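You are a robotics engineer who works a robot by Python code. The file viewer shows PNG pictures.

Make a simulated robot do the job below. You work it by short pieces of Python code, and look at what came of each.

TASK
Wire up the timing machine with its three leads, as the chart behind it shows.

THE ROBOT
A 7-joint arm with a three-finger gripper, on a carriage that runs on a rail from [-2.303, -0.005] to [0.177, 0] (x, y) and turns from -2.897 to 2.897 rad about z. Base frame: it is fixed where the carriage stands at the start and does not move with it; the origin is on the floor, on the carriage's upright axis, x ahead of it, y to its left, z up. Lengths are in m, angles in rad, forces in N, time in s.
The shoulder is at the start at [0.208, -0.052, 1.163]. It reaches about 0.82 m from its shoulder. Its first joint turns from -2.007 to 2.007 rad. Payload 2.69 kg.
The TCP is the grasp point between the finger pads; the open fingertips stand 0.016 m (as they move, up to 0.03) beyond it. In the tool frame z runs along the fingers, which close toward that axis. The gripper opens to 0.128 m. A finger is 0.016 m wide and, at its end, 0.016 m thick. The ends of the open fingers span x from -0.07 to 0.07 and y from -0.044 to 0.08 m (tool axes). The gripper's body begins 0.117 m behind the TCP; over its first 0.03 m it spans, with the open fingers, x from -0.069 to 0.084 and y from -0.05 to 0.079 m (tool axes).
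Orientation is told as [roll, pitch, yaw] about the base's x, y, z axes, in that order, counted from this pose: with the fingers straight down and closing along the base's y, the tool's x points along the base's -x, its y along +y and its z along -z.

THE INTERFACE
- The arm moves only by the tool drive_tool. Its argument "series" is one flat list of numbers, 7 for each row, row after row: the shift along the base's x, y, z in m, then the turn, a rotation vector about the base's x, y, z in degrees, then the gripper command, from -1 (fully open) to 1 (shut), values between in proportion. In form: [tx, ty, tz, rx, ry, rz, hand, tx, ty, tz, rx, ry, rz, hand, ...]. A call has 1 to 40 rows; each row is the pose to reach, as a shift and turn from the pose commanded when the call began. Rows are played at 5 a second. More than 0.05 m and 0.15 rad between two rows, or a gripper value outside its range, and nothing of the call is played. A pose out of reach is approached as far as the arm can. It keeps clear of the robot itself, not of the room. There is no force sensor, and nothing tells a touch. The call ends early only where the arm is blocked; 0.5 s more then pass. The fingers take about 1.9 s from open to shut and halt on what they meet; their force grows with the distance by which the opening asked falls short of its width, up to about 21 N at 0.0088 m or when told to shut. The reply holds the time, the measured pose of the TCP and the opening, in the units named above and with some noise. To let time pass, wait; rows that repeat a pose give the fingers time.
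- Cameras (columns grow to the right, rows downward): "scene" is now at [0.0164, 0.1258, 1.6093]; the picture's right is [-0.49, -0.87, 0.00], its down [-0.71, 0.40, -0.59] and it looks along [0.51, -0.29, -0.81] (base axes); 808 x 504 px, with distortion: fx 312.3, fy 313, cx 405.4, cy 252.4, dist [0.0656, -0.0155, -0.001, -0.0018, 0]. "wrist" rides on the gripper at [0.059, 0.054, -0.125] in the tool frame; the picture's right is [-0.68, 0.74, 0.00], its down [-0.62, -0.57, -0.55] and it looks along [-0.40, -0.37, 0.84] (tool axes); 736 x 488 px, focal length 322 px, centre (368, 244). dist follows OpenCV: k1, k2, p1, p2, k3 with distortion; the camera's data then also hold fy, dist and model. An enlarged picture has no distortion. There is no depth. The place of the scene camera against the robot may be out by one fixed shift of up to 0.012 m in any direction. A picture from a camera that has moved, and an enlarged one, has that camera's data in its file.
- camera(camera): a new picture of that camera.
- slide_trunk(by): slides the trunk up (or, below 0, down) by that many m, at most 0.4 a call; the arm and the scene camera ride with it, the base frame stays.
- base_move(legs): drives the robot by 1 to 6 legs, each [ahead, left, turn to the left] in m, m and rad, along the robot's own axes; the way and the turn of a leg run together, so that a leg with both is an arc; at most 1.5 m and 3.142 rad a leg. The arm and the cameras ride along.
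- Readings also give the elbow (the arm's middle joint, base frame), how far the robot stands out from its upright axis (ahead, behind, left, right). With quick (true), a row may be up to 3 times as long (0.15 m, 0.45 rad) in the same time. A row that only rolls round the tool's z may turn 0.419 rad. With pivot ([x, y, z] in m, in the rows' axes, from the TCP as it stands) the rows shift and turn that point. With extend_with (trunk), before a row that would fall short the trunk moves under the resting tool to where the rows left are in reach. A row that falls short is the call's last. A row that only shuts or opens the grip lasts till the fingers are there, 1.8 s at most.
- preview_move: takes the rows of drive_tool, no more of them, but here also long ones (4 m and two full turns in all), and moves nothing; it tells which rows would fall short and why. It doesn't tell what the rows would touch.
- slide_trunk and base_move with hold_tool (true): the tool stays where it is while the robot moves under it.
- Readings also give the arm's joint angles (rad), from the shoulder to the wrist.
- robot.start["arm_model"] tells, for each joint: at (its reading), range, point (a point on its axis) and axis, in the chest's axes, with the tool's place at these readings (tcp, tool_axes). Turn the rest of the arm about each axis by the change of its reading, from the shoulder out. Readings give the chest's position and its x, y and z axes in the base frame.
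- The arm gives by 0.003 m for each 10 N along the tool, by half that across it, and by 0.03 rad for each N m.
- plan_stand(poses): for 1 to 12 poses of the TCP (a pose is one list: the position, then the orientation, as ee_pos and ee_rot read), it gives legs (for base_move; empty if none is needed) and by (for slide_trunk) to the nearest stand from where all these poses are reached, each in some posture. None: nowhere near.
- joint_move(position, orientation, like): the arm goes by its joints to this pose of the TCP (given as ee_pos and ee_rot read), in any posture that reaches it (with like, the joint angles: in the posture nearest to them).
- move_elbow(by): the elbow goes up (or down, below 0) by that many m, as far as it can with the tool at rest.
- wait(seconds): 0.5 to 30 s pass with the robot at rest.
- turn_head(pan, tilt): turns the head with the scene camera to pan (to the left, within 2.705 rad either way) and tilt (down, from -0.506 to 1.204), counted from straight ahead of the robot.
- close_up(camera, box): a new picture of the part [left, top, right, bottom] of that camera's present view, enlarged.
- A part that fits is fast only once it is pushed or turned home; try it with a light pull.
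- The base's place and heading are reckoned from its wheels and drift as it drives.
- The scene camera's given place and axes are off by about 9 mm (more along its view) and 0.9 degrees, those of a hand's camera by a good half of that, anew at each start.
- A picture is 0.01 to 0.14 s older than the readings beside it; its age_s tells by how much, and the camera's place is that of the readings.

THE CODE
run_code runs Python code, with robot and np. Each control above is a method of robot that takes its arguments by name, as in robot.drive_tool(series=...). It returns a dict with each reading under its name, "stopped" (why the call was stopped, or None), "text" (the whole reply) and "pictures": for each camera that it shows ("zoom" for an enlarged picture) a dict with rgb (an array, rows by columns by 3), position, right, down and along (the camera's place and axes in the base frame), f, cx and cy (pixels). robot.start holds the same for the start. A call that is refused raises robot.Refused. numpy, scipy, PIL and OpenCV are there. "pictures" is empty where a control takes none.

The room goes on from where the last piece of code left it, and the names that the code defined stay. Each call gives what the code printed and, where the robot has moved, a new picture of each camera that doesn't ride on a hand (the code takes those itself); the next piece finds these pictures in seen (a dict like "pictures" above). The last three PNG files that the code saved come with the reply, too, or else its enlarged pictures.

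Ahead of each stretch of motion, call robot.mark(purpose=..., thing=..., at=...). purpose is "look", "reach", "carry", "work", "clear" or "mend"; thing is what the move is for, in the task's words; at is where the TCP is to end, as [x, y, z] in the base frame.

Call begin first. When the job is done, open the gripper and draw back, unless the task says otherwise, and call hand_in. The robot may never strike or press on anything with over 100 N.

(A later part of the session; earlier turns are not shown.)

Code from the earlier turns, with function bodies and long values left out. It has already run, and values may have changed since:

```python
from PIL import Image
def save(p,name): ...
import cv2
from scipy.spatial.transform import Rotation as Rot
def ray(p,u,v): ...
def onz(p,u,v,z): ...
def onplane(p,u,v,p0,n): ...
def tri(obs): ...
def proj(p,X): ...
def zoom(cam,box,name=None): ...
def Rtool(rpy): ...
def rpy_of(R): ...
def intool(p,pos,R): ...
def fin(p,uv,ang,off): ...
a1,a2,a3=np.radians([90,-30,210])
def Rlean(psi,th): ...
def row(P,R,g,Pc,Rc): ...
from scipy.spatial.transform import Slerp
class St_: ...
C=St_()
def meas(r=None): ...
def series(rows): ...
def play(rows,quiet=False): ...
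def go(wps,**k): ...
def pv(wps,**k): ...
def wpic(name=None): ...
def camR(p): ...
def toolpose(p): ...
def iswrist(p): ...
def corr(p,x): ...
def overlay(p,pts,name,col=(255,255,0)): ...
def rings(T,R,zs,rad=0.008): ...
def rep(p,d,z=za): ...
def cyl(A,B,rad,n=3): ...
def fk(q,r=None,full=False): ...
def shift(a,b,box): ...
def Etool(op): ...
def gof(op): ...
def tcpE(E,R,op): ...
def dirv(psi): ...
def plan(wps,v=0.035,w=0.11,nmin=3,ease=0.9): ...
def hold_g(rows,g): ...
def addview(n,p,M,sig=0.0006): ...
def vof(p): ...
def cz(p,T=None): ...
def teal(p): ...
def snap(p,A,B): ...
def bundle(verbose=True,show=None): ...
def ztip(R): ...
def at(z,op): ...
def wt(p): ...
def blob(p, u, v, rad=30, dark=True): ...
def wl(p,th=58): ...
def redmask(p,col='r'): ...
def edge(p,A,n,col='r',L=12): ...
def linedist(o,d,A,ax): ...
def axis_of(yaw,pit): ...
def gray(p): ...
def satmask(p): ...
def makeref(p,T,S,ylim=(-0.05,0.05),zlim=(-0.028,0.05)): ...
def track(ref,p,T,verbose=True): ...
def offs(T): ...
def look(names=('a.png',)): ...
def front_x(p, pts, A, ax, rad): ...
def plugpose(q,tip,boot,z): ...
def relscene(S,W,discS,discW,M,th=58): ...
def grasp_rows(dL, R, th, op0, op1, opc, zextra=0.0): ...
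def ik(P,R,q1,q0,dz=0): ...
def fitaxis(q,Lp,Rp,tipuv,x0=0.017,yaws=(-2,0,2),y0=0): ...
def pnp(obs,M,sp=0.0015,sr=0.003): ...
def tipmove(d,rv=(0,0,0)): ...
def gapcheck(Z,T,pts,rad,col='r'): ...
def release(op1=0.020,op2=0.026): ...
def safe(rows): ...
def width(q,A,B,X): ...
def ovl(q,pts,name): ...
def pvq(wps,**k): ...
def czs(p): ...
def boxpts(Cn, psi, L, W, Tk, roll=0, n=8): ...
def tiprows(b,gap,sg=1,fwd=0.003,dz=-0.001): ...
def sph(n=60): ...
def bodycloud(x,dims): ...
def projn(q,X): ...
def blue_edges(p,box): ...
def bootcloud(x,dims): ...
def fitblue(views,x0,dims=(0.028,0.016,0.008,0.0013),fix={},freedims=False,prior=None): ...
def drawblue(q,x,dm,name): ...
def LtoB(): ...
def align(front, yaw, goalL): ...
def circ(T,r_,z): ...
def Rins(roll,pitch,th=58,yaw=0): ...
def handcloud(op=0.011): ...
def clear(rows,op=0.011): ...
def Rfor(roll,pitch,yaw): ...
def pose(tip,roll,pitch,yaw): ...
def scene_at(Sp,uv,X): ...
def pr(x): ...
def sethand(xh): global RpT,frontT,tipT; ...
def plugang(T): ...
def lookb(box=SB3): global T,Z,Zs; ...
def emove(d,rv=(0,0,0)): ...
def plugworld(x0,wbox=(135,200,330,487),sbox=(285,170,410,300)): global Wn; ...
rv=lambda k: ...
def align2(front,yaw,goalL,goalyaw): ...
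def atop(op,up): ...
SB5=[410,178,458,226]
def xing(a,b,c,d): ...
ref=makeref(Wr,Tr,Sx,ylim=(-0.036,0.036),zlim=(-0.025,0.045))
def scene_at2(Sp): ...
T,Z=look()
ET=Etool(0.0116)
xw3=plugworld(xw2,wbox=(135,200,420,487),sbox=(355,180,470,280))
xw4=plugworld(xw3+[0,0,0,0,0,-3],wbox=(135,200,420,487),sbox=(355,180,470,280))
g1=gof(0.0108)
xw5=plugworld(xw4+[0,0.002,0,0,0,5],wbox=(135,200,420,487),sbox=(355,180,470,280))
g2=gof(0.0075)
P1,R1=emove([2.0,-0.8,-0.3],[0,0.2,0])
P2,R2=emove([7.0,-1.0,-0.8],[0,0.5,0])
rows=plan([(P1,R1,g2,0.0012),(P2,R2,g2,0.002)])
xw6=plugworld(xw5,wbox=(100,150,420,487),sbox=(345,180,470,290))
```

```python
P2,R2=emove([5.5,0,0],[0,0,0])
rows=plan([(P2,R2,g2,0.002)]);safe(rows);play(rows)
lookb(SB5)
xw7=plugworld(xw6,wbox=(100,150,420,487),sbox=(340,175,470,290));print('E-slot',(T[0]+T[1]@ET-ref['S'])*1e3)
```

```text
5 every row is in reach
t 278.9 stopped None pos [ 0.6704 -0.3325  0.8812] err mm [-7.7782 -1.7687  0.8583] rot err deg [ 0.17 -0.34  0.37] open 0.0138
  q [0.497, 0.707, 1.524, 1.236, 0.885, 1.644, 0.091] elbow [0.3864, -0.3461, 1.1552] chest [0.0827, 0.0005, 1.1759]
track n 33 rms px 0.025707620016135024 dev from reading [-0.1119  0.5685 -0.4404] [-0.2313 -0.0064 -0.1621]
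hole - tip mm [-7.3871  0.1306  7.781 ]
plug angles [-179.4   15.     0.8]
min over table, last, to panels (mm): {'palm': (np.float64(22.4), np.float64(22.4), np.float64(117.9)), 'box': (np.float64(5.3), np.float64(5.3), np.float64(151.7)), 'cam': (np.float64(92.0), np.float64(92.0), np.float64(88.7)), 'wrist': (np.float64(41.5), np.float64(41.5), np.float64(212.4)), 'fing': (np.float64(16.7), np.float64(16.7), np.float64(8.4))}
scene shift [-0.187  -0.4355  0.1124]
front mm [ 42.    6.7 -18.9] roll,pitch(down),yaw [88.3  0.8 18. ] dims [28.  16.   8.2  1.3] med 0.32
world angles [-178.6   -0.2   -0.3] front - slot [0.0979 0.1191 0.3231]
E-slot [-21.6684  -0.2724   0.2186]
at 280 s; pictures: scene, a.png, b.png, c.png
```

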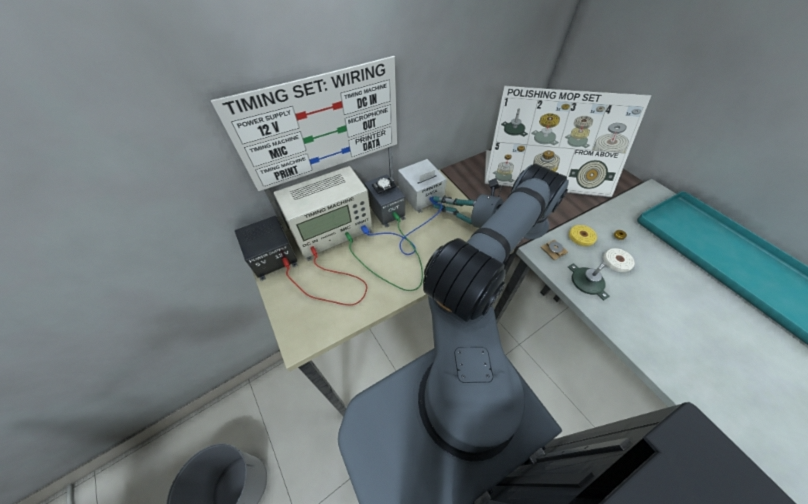

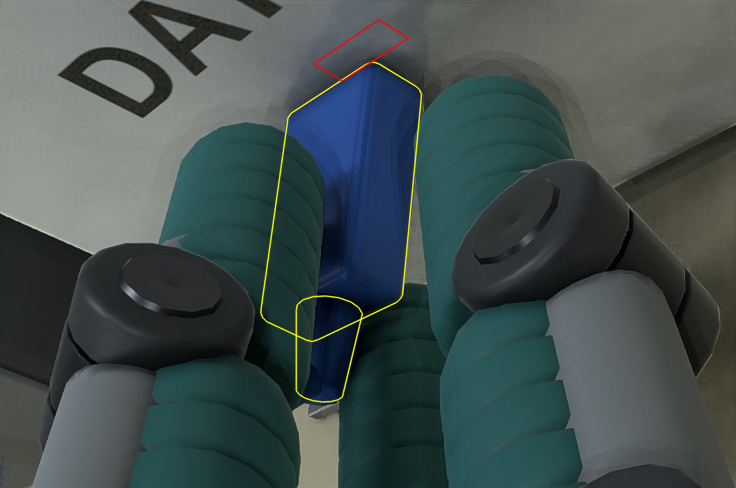

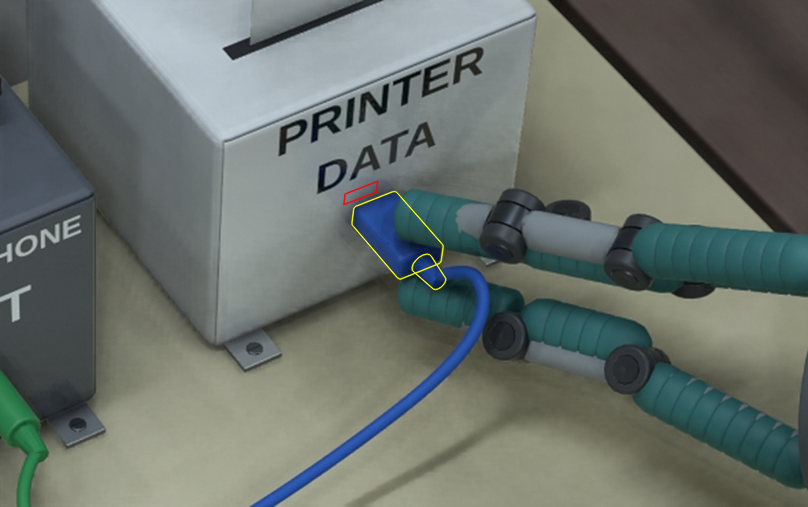

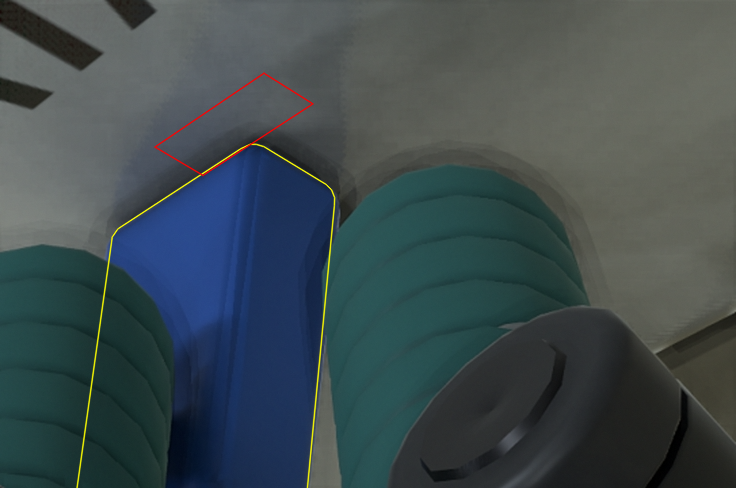

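```python
robot.mark(purpose='work',thing='light pull on the blue plug in DATA',at=[0.669,-0.331,0.881])
P2=C.P.copy();P2[0]=0.6704-0.0012
rows=plan([(P2,C.R,g2,0.003)]);safe(rows);play(rows)
lookb(SB5)
xw8=plugworld(xw7,wbox=(100,150,420,487),sbox=(340,175,470,290));print('E-slot',(T[0]+T[1]@ET-ref['S'])*1e3)
```

```text
5 every row is in reach
t 281.7 stopped None pos [ 0.6702 -0.3323  0.881 ] err mm [ 1.     -1.5687  0.6583] rot err deg [ 0.21 -0.64  0.12] open 0.0138
  q [0.494, 0.717, 1.522, 1.25, 0.888, 1.648, 0.075] elbow [0.3832, -0.3439, 1.1558] chest [0.0858, 0.0007, 1.1758]
track n 33 rms px 0.02895817306314541 dev from reading [-0.0316  0.6298 -0.5978] [-0.1761 -0.0063 -0.3207]
hole - tip mm [-7.4653  0.1965  7.843 ]
plug angles [-179.3   14.7    0.4]
min over table, last, to panels (mm): {'palm': (np.float64(21.3), np.float64(21.3), np.float64(118.9)), 'box': (np.float64(4.1), np.float64(4.1), np.float64(152.3)), 'cam': (np.float64(91.0), np.float64(91.0), np.float64(90.1)), 'wrist': (np.float64(39.6), np.float64(39.6), np.float64(213.9)), 'fing': (np.float64(16.2), np.float64(16.2), np.float64(8.6))}
scene shift [0.3618 0.3093 0.1096]
front mm [ 42.1   6.7 -19. ] roll,pitch(down),yaw [88.7  0.9 18. ] dims [28.  16.   8.2  1.3] med 0.37
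world angles [-178.1   -0.5   -0.6] front - slot [0.2099 0.2383 0.2122]
E-slot [-21.6326  -0.1473   0.0025]
at 283 s; pictures: scene, a.png, b.png, c.png
```

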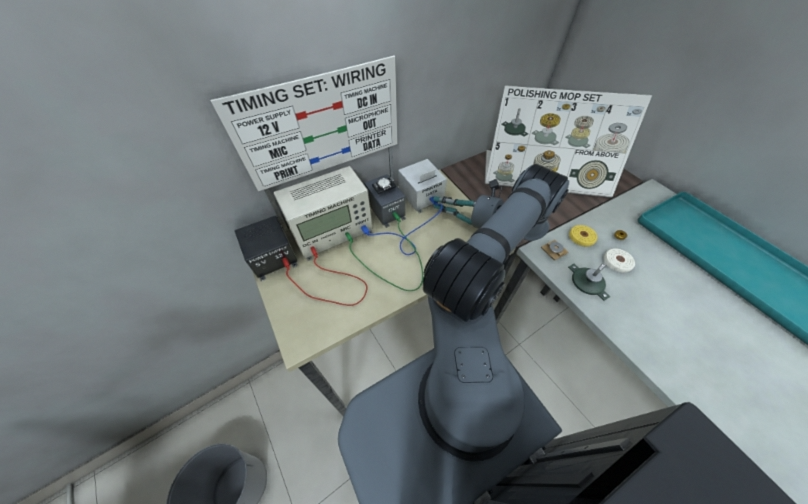

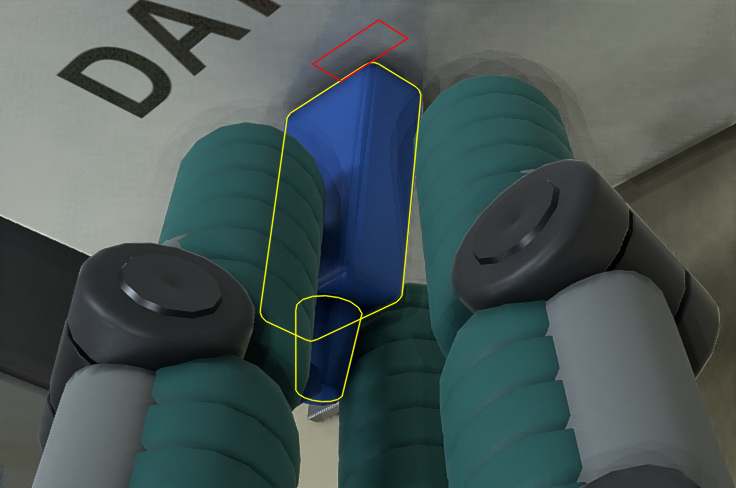

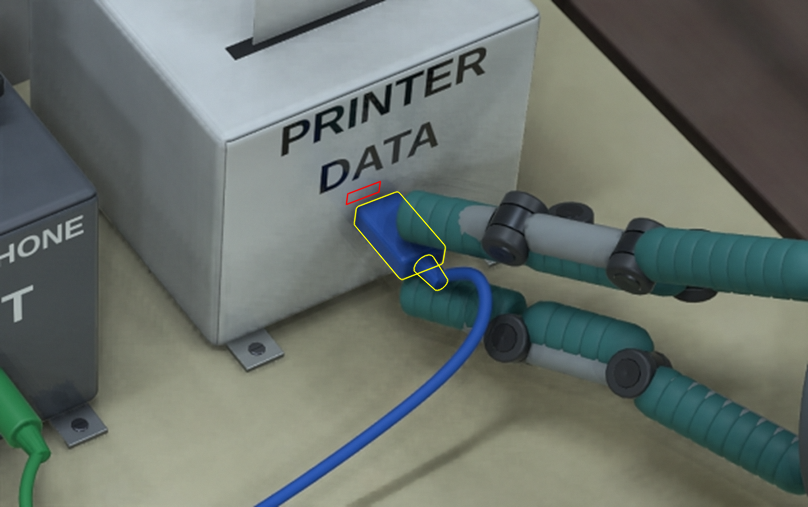

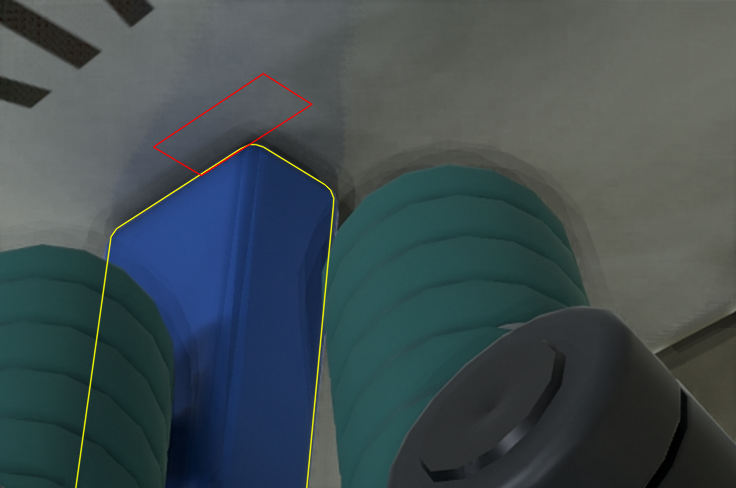

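```python
hc=handcloud(0.0205);F=T[0]+hc['fing']@T[1].T
print(((F-ref['S'])*1e3).round(0)[:60]);print(T[1][:,2])
Wl=wpic('a.png');Sl=zoom('scene',[390,180,480,270],'b.png')
q=czs(Sl)
```

```text
[[ -8. -23.   3.]
 [ -8. -24.   2.]
 [ -7. -25.   2.]
 [ -7. -26.   1.]
 [ -7. -27.   0.]
 [ -7. -28.  -1.]
 [ -7. -29.  -2.]
 [ -7. -29.  -4.]
 [ -7. -30.  -5.]
 [ -8. -30.  -6.]
 [ -8. -29.  -8.]
 [ -9. -29.  -9.]
 [ -9. -28. -10.]
 [-10. -28. -11.]
 [-11. -27. -12.]
 [-11. -26. -12.]
 [-12. -24. -13.]
 [-13. -23. -13.]
 [-13. -22. -12.]
 [-14. -21. -12.]
 [-14. -19. -12.]
 [-14. -18. -11.]
 [-15. -17. -10.]
 [-15. -17.  -9.]
 [-15. -16.  -7.]
 [-15. -15.  -6.]
 [-14. -15.  -5.]
 [-14. -15.  -3.]
 [-13. -15.  -2.]
 [-13. -16.  -1.]
 [-12. -16.   0.]
 [-12. -17.   1.]
 [-11. -18.   2.]
 [-10. -19.   2.]
 [-10. -20.   3.]
 [ -9. -22.   3.]
 [-32. -38.   2.]
 [-32. -42.  -3.]
 [-30. -42.   5.]
 [-36. -36.  -1.]
 [-31. -47.  -2.]
 [-33. -38.   8.]
 [-37. -40.  -6.]
 [-30. -48.   6.]
 [-38. -34.   3.]
 [-34. -48.  -6.]
 [-33. -42.  11.]
 [-41. -36.  -5.]
 [-32. -52.   1.]
 [-38. -35.   9.]
 [-39. -45.  -9.]
 [-32. -49.  11.]
 [-43. -33.   1.]
 [-35. -53.  -4.]
 [-37. -40.  14.]
 [-44. -40.  -8.]
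 [-33. -54.   6.]
 [-43. -34.   8.]
 [-40. -50.  -8.]
 [-36. -47.  15.]]
[ 0.8679  0.4313 -0.2462]
at 286 s; pictures: a.png, b.png
```

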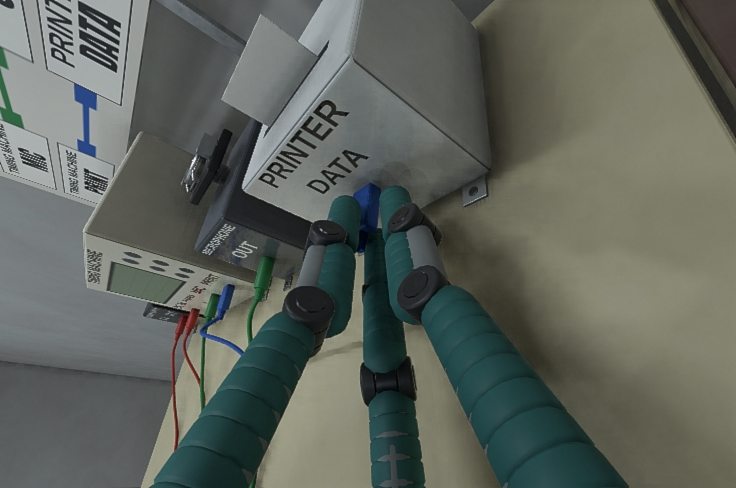

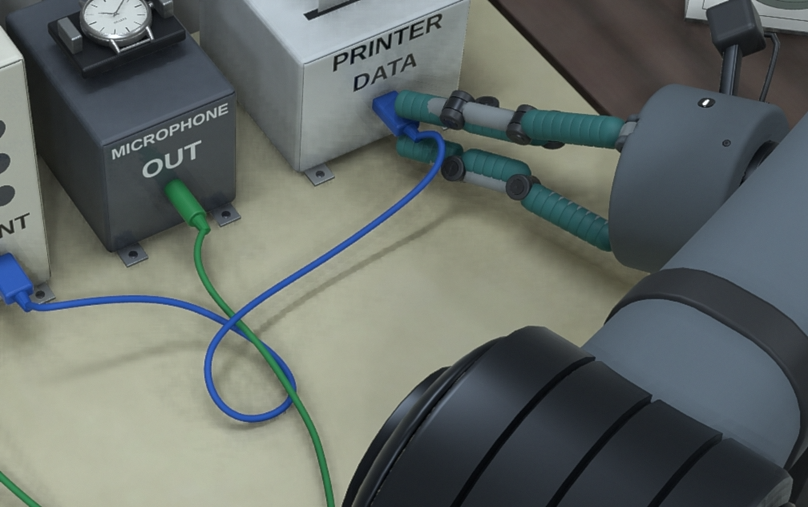

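```python
for op in (0.0138,0.0205,0.024):
    R_=op/2+0.008
    print(op,[((T[0]+T[1]@(np.array([np.cos(a),np.sin(a),0])*R_+[0,0,ztip(R_)])-ref['S'])*1e3).round(1) for a in (a1,a2,a3)])
for uv in [(416,135),(432,136),(443,152),(432,178),(400,205)]:
    print([((onz(q,*uv,z)-ref['S'])*1e3).round(0) for z in (0.875,0.865,0.885)])
print(np.degrees([a1,a2,a3]))
```

```text
0.0138 [array([-12.8, -19.6,  -4.1]), array([-17.7,  -0.3,  12.3]), array([-25.5,   1.3, -12.2])]
0.0205 [array([-10.8, -22.3,  -4.9]), array([-16.9,   1.3,  15.2]), array([-26.4,   3.3, -14.9])]
0.024 [array([ -9.8, -23.8,  -5.3]), array([-16.5,   2.2,  16.7]), array([-26.9,   4.3, -16.2])]
[array([-34.,  -1.,   0.]), array([-27.,  -7., -10.]), array([-42.,   6.,  10.])]
[array([-40.,  -8.,   0.]), array([-32., -14., -10.]), array([-47.,  -2.,  10.])]
[array([-53.,  -7.,   0.]), array([-46., -13., -10.]), array([-61.,  -0.,  10.])]
[array([-67.,  10.,   0.]), array([-60.,   4., -10.]), array([-74.,  16.,  10.])]
[array([-75.,  37.,   0.]), array([-68.,  31., -10.]), array([-82.,  43.,  10.])]
[ 90. -30. 210.]
at 286 s; pictures: none, as the robot has not moved
```

```python
Pm,Rm=meas();g3=gof(0.021)
P0=C.P+[0.001,0,0.0005]
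rows=[(P0,C.R,g3)]*2
Pk,Rk,gk=C.P.copy(),C.R.copy(),C.g
C.P,C.g=P0,g3
Rend=Rot.from_rotvec(np.radians([0,10,0])).as_matrix()@C.R
Pend=np.array([0.585,-0.36,0.99])
rows+=plan([(P0+[-0.02,-0.017,0.002],C.R,g3,0.012),(P0+[-0.045,-0.038,0.008],C.R,g3,0.018),(P0+[-0.065,-0.038,0.055],C.R,0.3,0.025),(Pend,Rend,-1.0,0.02)])
rows+=[(Pend,Rend,-1.0)]
C.P,C.R,C.g=Pk,Rk,gk
clear(rows,0.021);safe(rows)
robot.mark(purpose='clear',thing='blue plug in DATA',at=Pend.tolist())
play(rows)
Wf=wpic('a.png');Sf=zoom('scene',[260,175,470,315],'b.png');Sf2=zoom('scene',SB5,'c.png')
```

```text
min over table, last, to panels (mm): {'palm': (np.float64(23.1), np.float64(152.1), np.float64(118.0)), 'box': (np.float64(6.0), np.float64(137.7), np.float64(152.3)), 'cam': (np.float64(92.4), np.float64(213.1), np.float64(88.7)), 'wrist': (np.float64(43.0), np.float64(191.6), np.float64(212.5)), 'fing': (np.float64(12.7), np.float64(119.9), np.float64(5.6))}
15 every row is in reach
t 291.2 stopped None pos [ 0.5851 -0.3603  0.9886] err mm [ 0.1 -0.3 -1.4] rot err deg [-0.02  0.02  0.27] open 0.1279
  q [0.517, 0.866, 1.052, 1.574, 0.62, 1.62, 0.298] elbow [0.3303, -0.3378, 1.2876] chest [0.0859, 0.0006, 1.1758]
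at 291 s; pictures: scene, a.png, b.png, c.png
```

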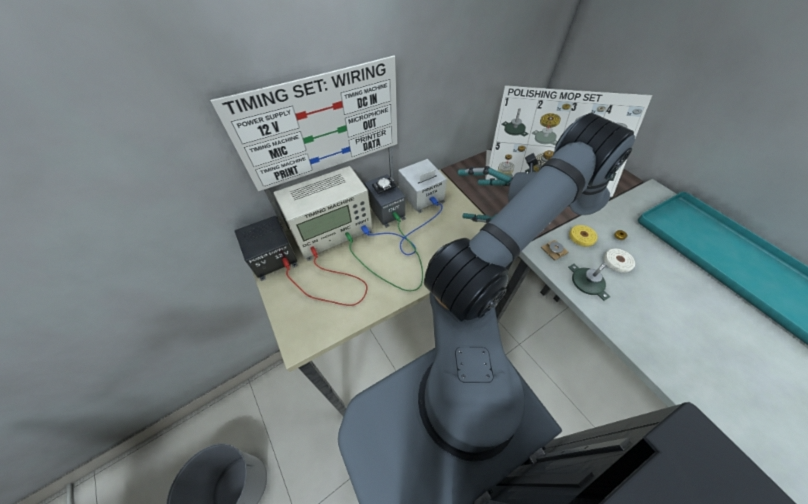

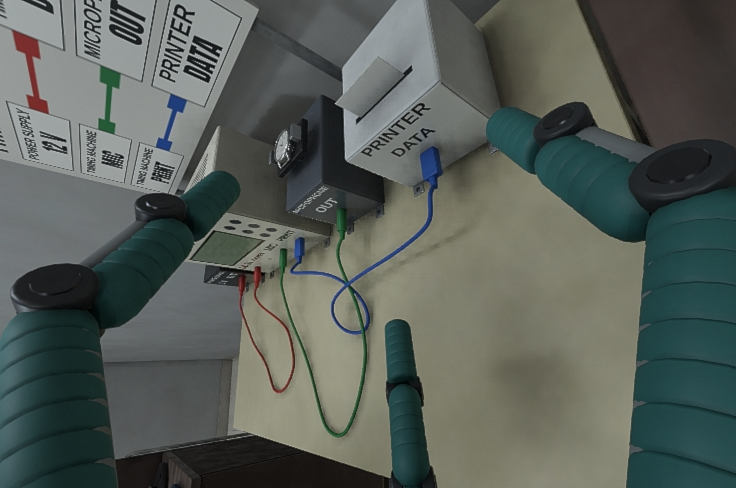

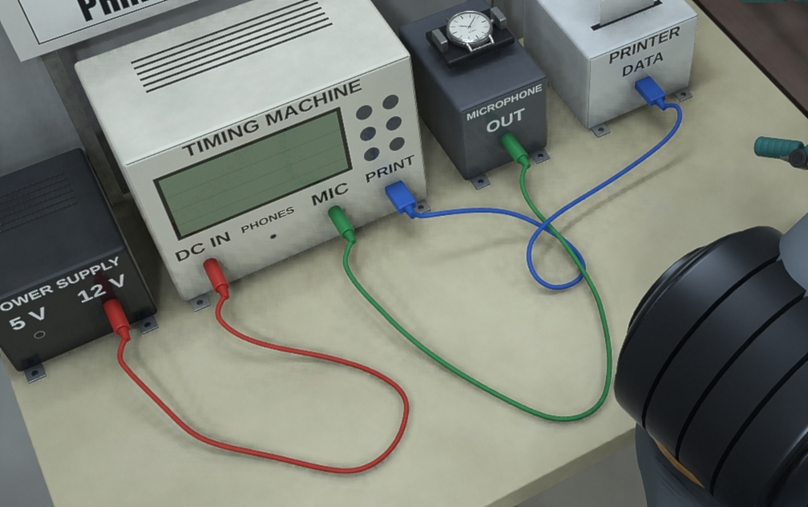

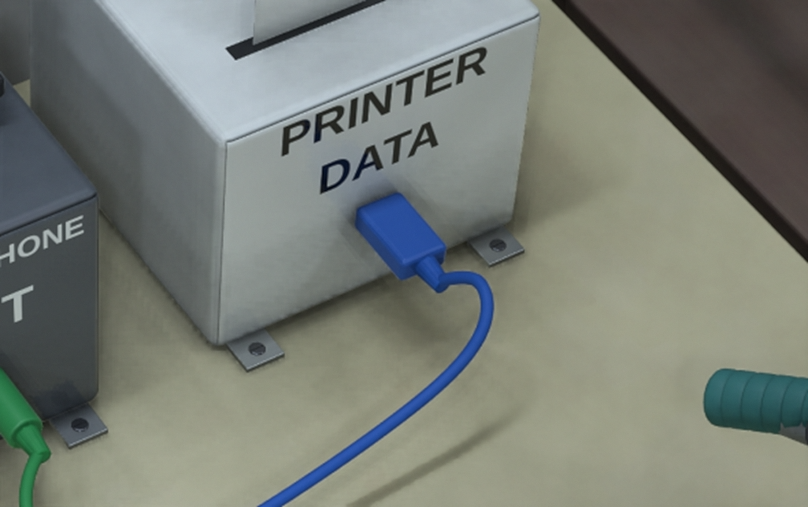

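```python
def mos(items,name):
    ims=[cv2.resize(zoom(c,b,'tmp.png')['rgb'],(552,366),interpolation=cv2.INTER_AREA) for c,b in items]
    while len(ims)%2: ims.append(ims[0]*0)
    Image.fromarray(np.vstack([np.hstack(ims[i:i+2]) for i in range(0,len(ims),2)])).save(name)
mos([('wrist',[400,138,460,188]),('wrist',[317,200,367,245]),('wrist',[270,232,314,272]),('wrist',[230,260,270,296])],'a.png')
mos([('scene',[272,247,306,275]),('scene',[298,235,332,263]),('scene',[340,218,380,248]),('scene',[384,202,414,228])],'b.png')
zoom('scene',[205,50,410,195],'c.png')
```

```text
at 291 s; pictures: tmp.png, b.png, c.png
```

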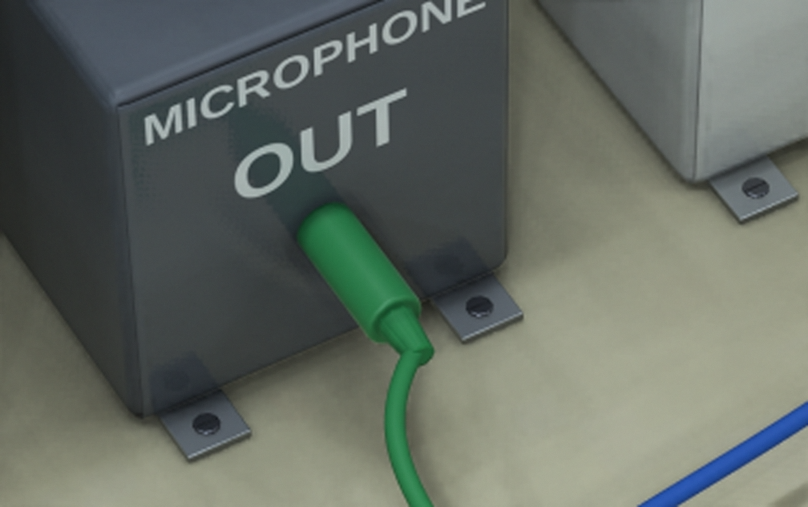

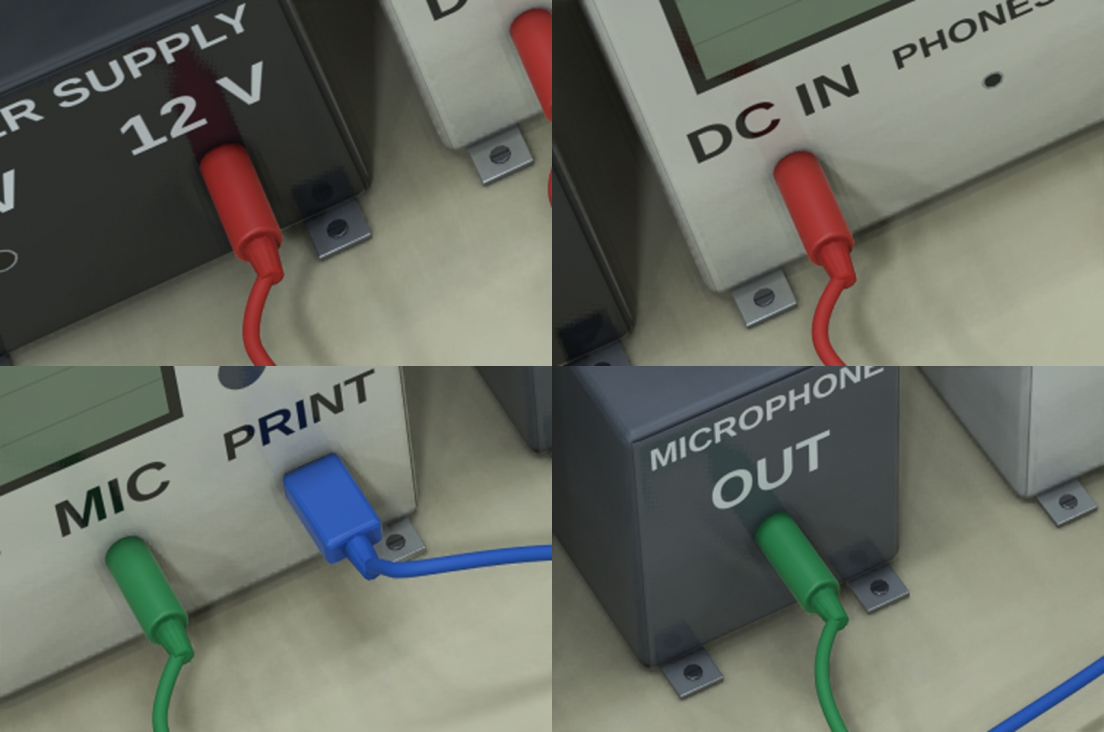

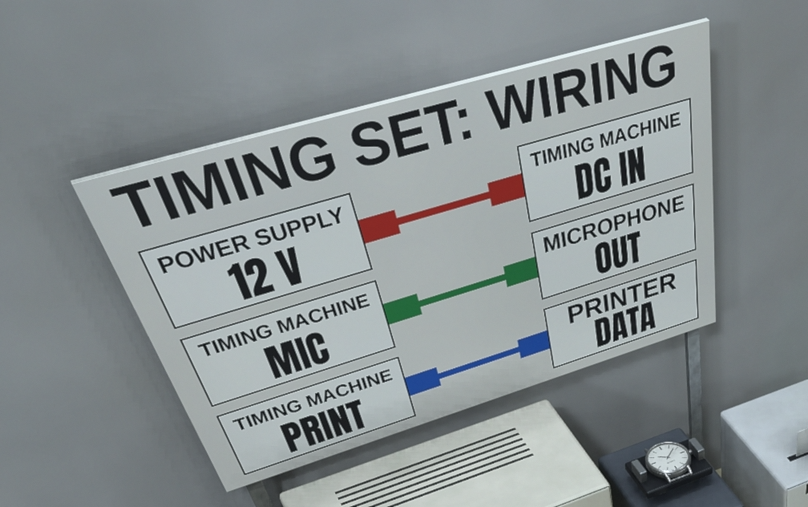

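```python
Image.open('a.png').save('d.png')
```

```text
at 291 s; pictures: d.png
```

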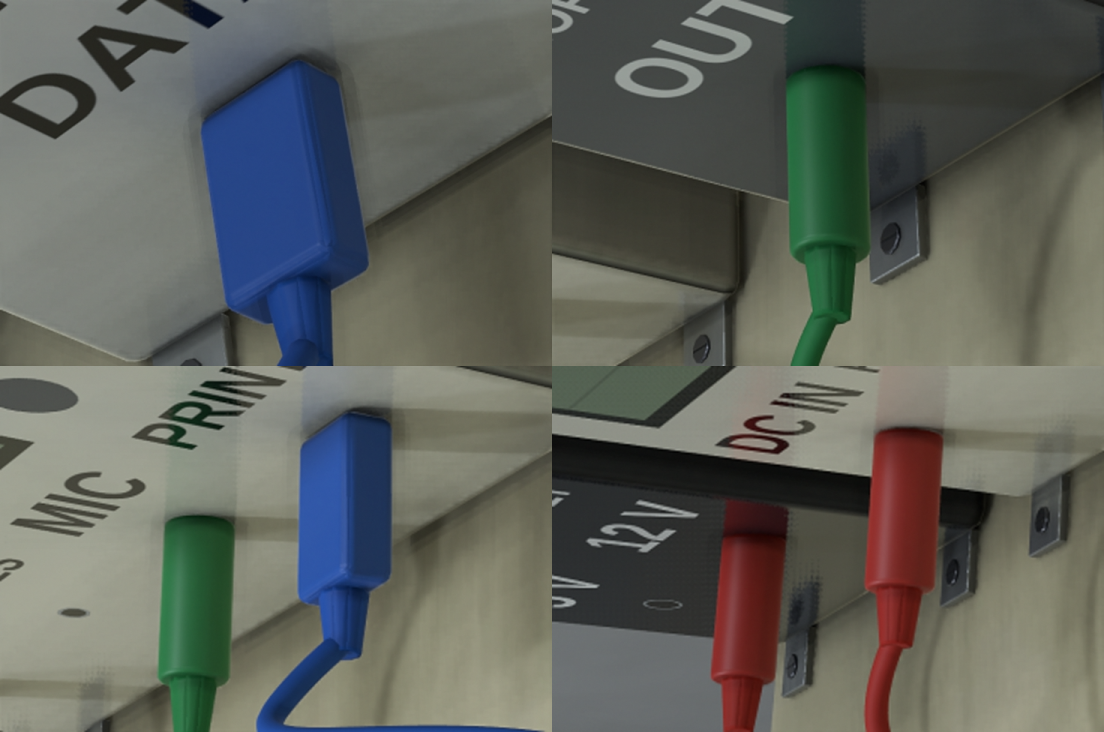

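Request:
hand_in()

```text
Handed in.
```

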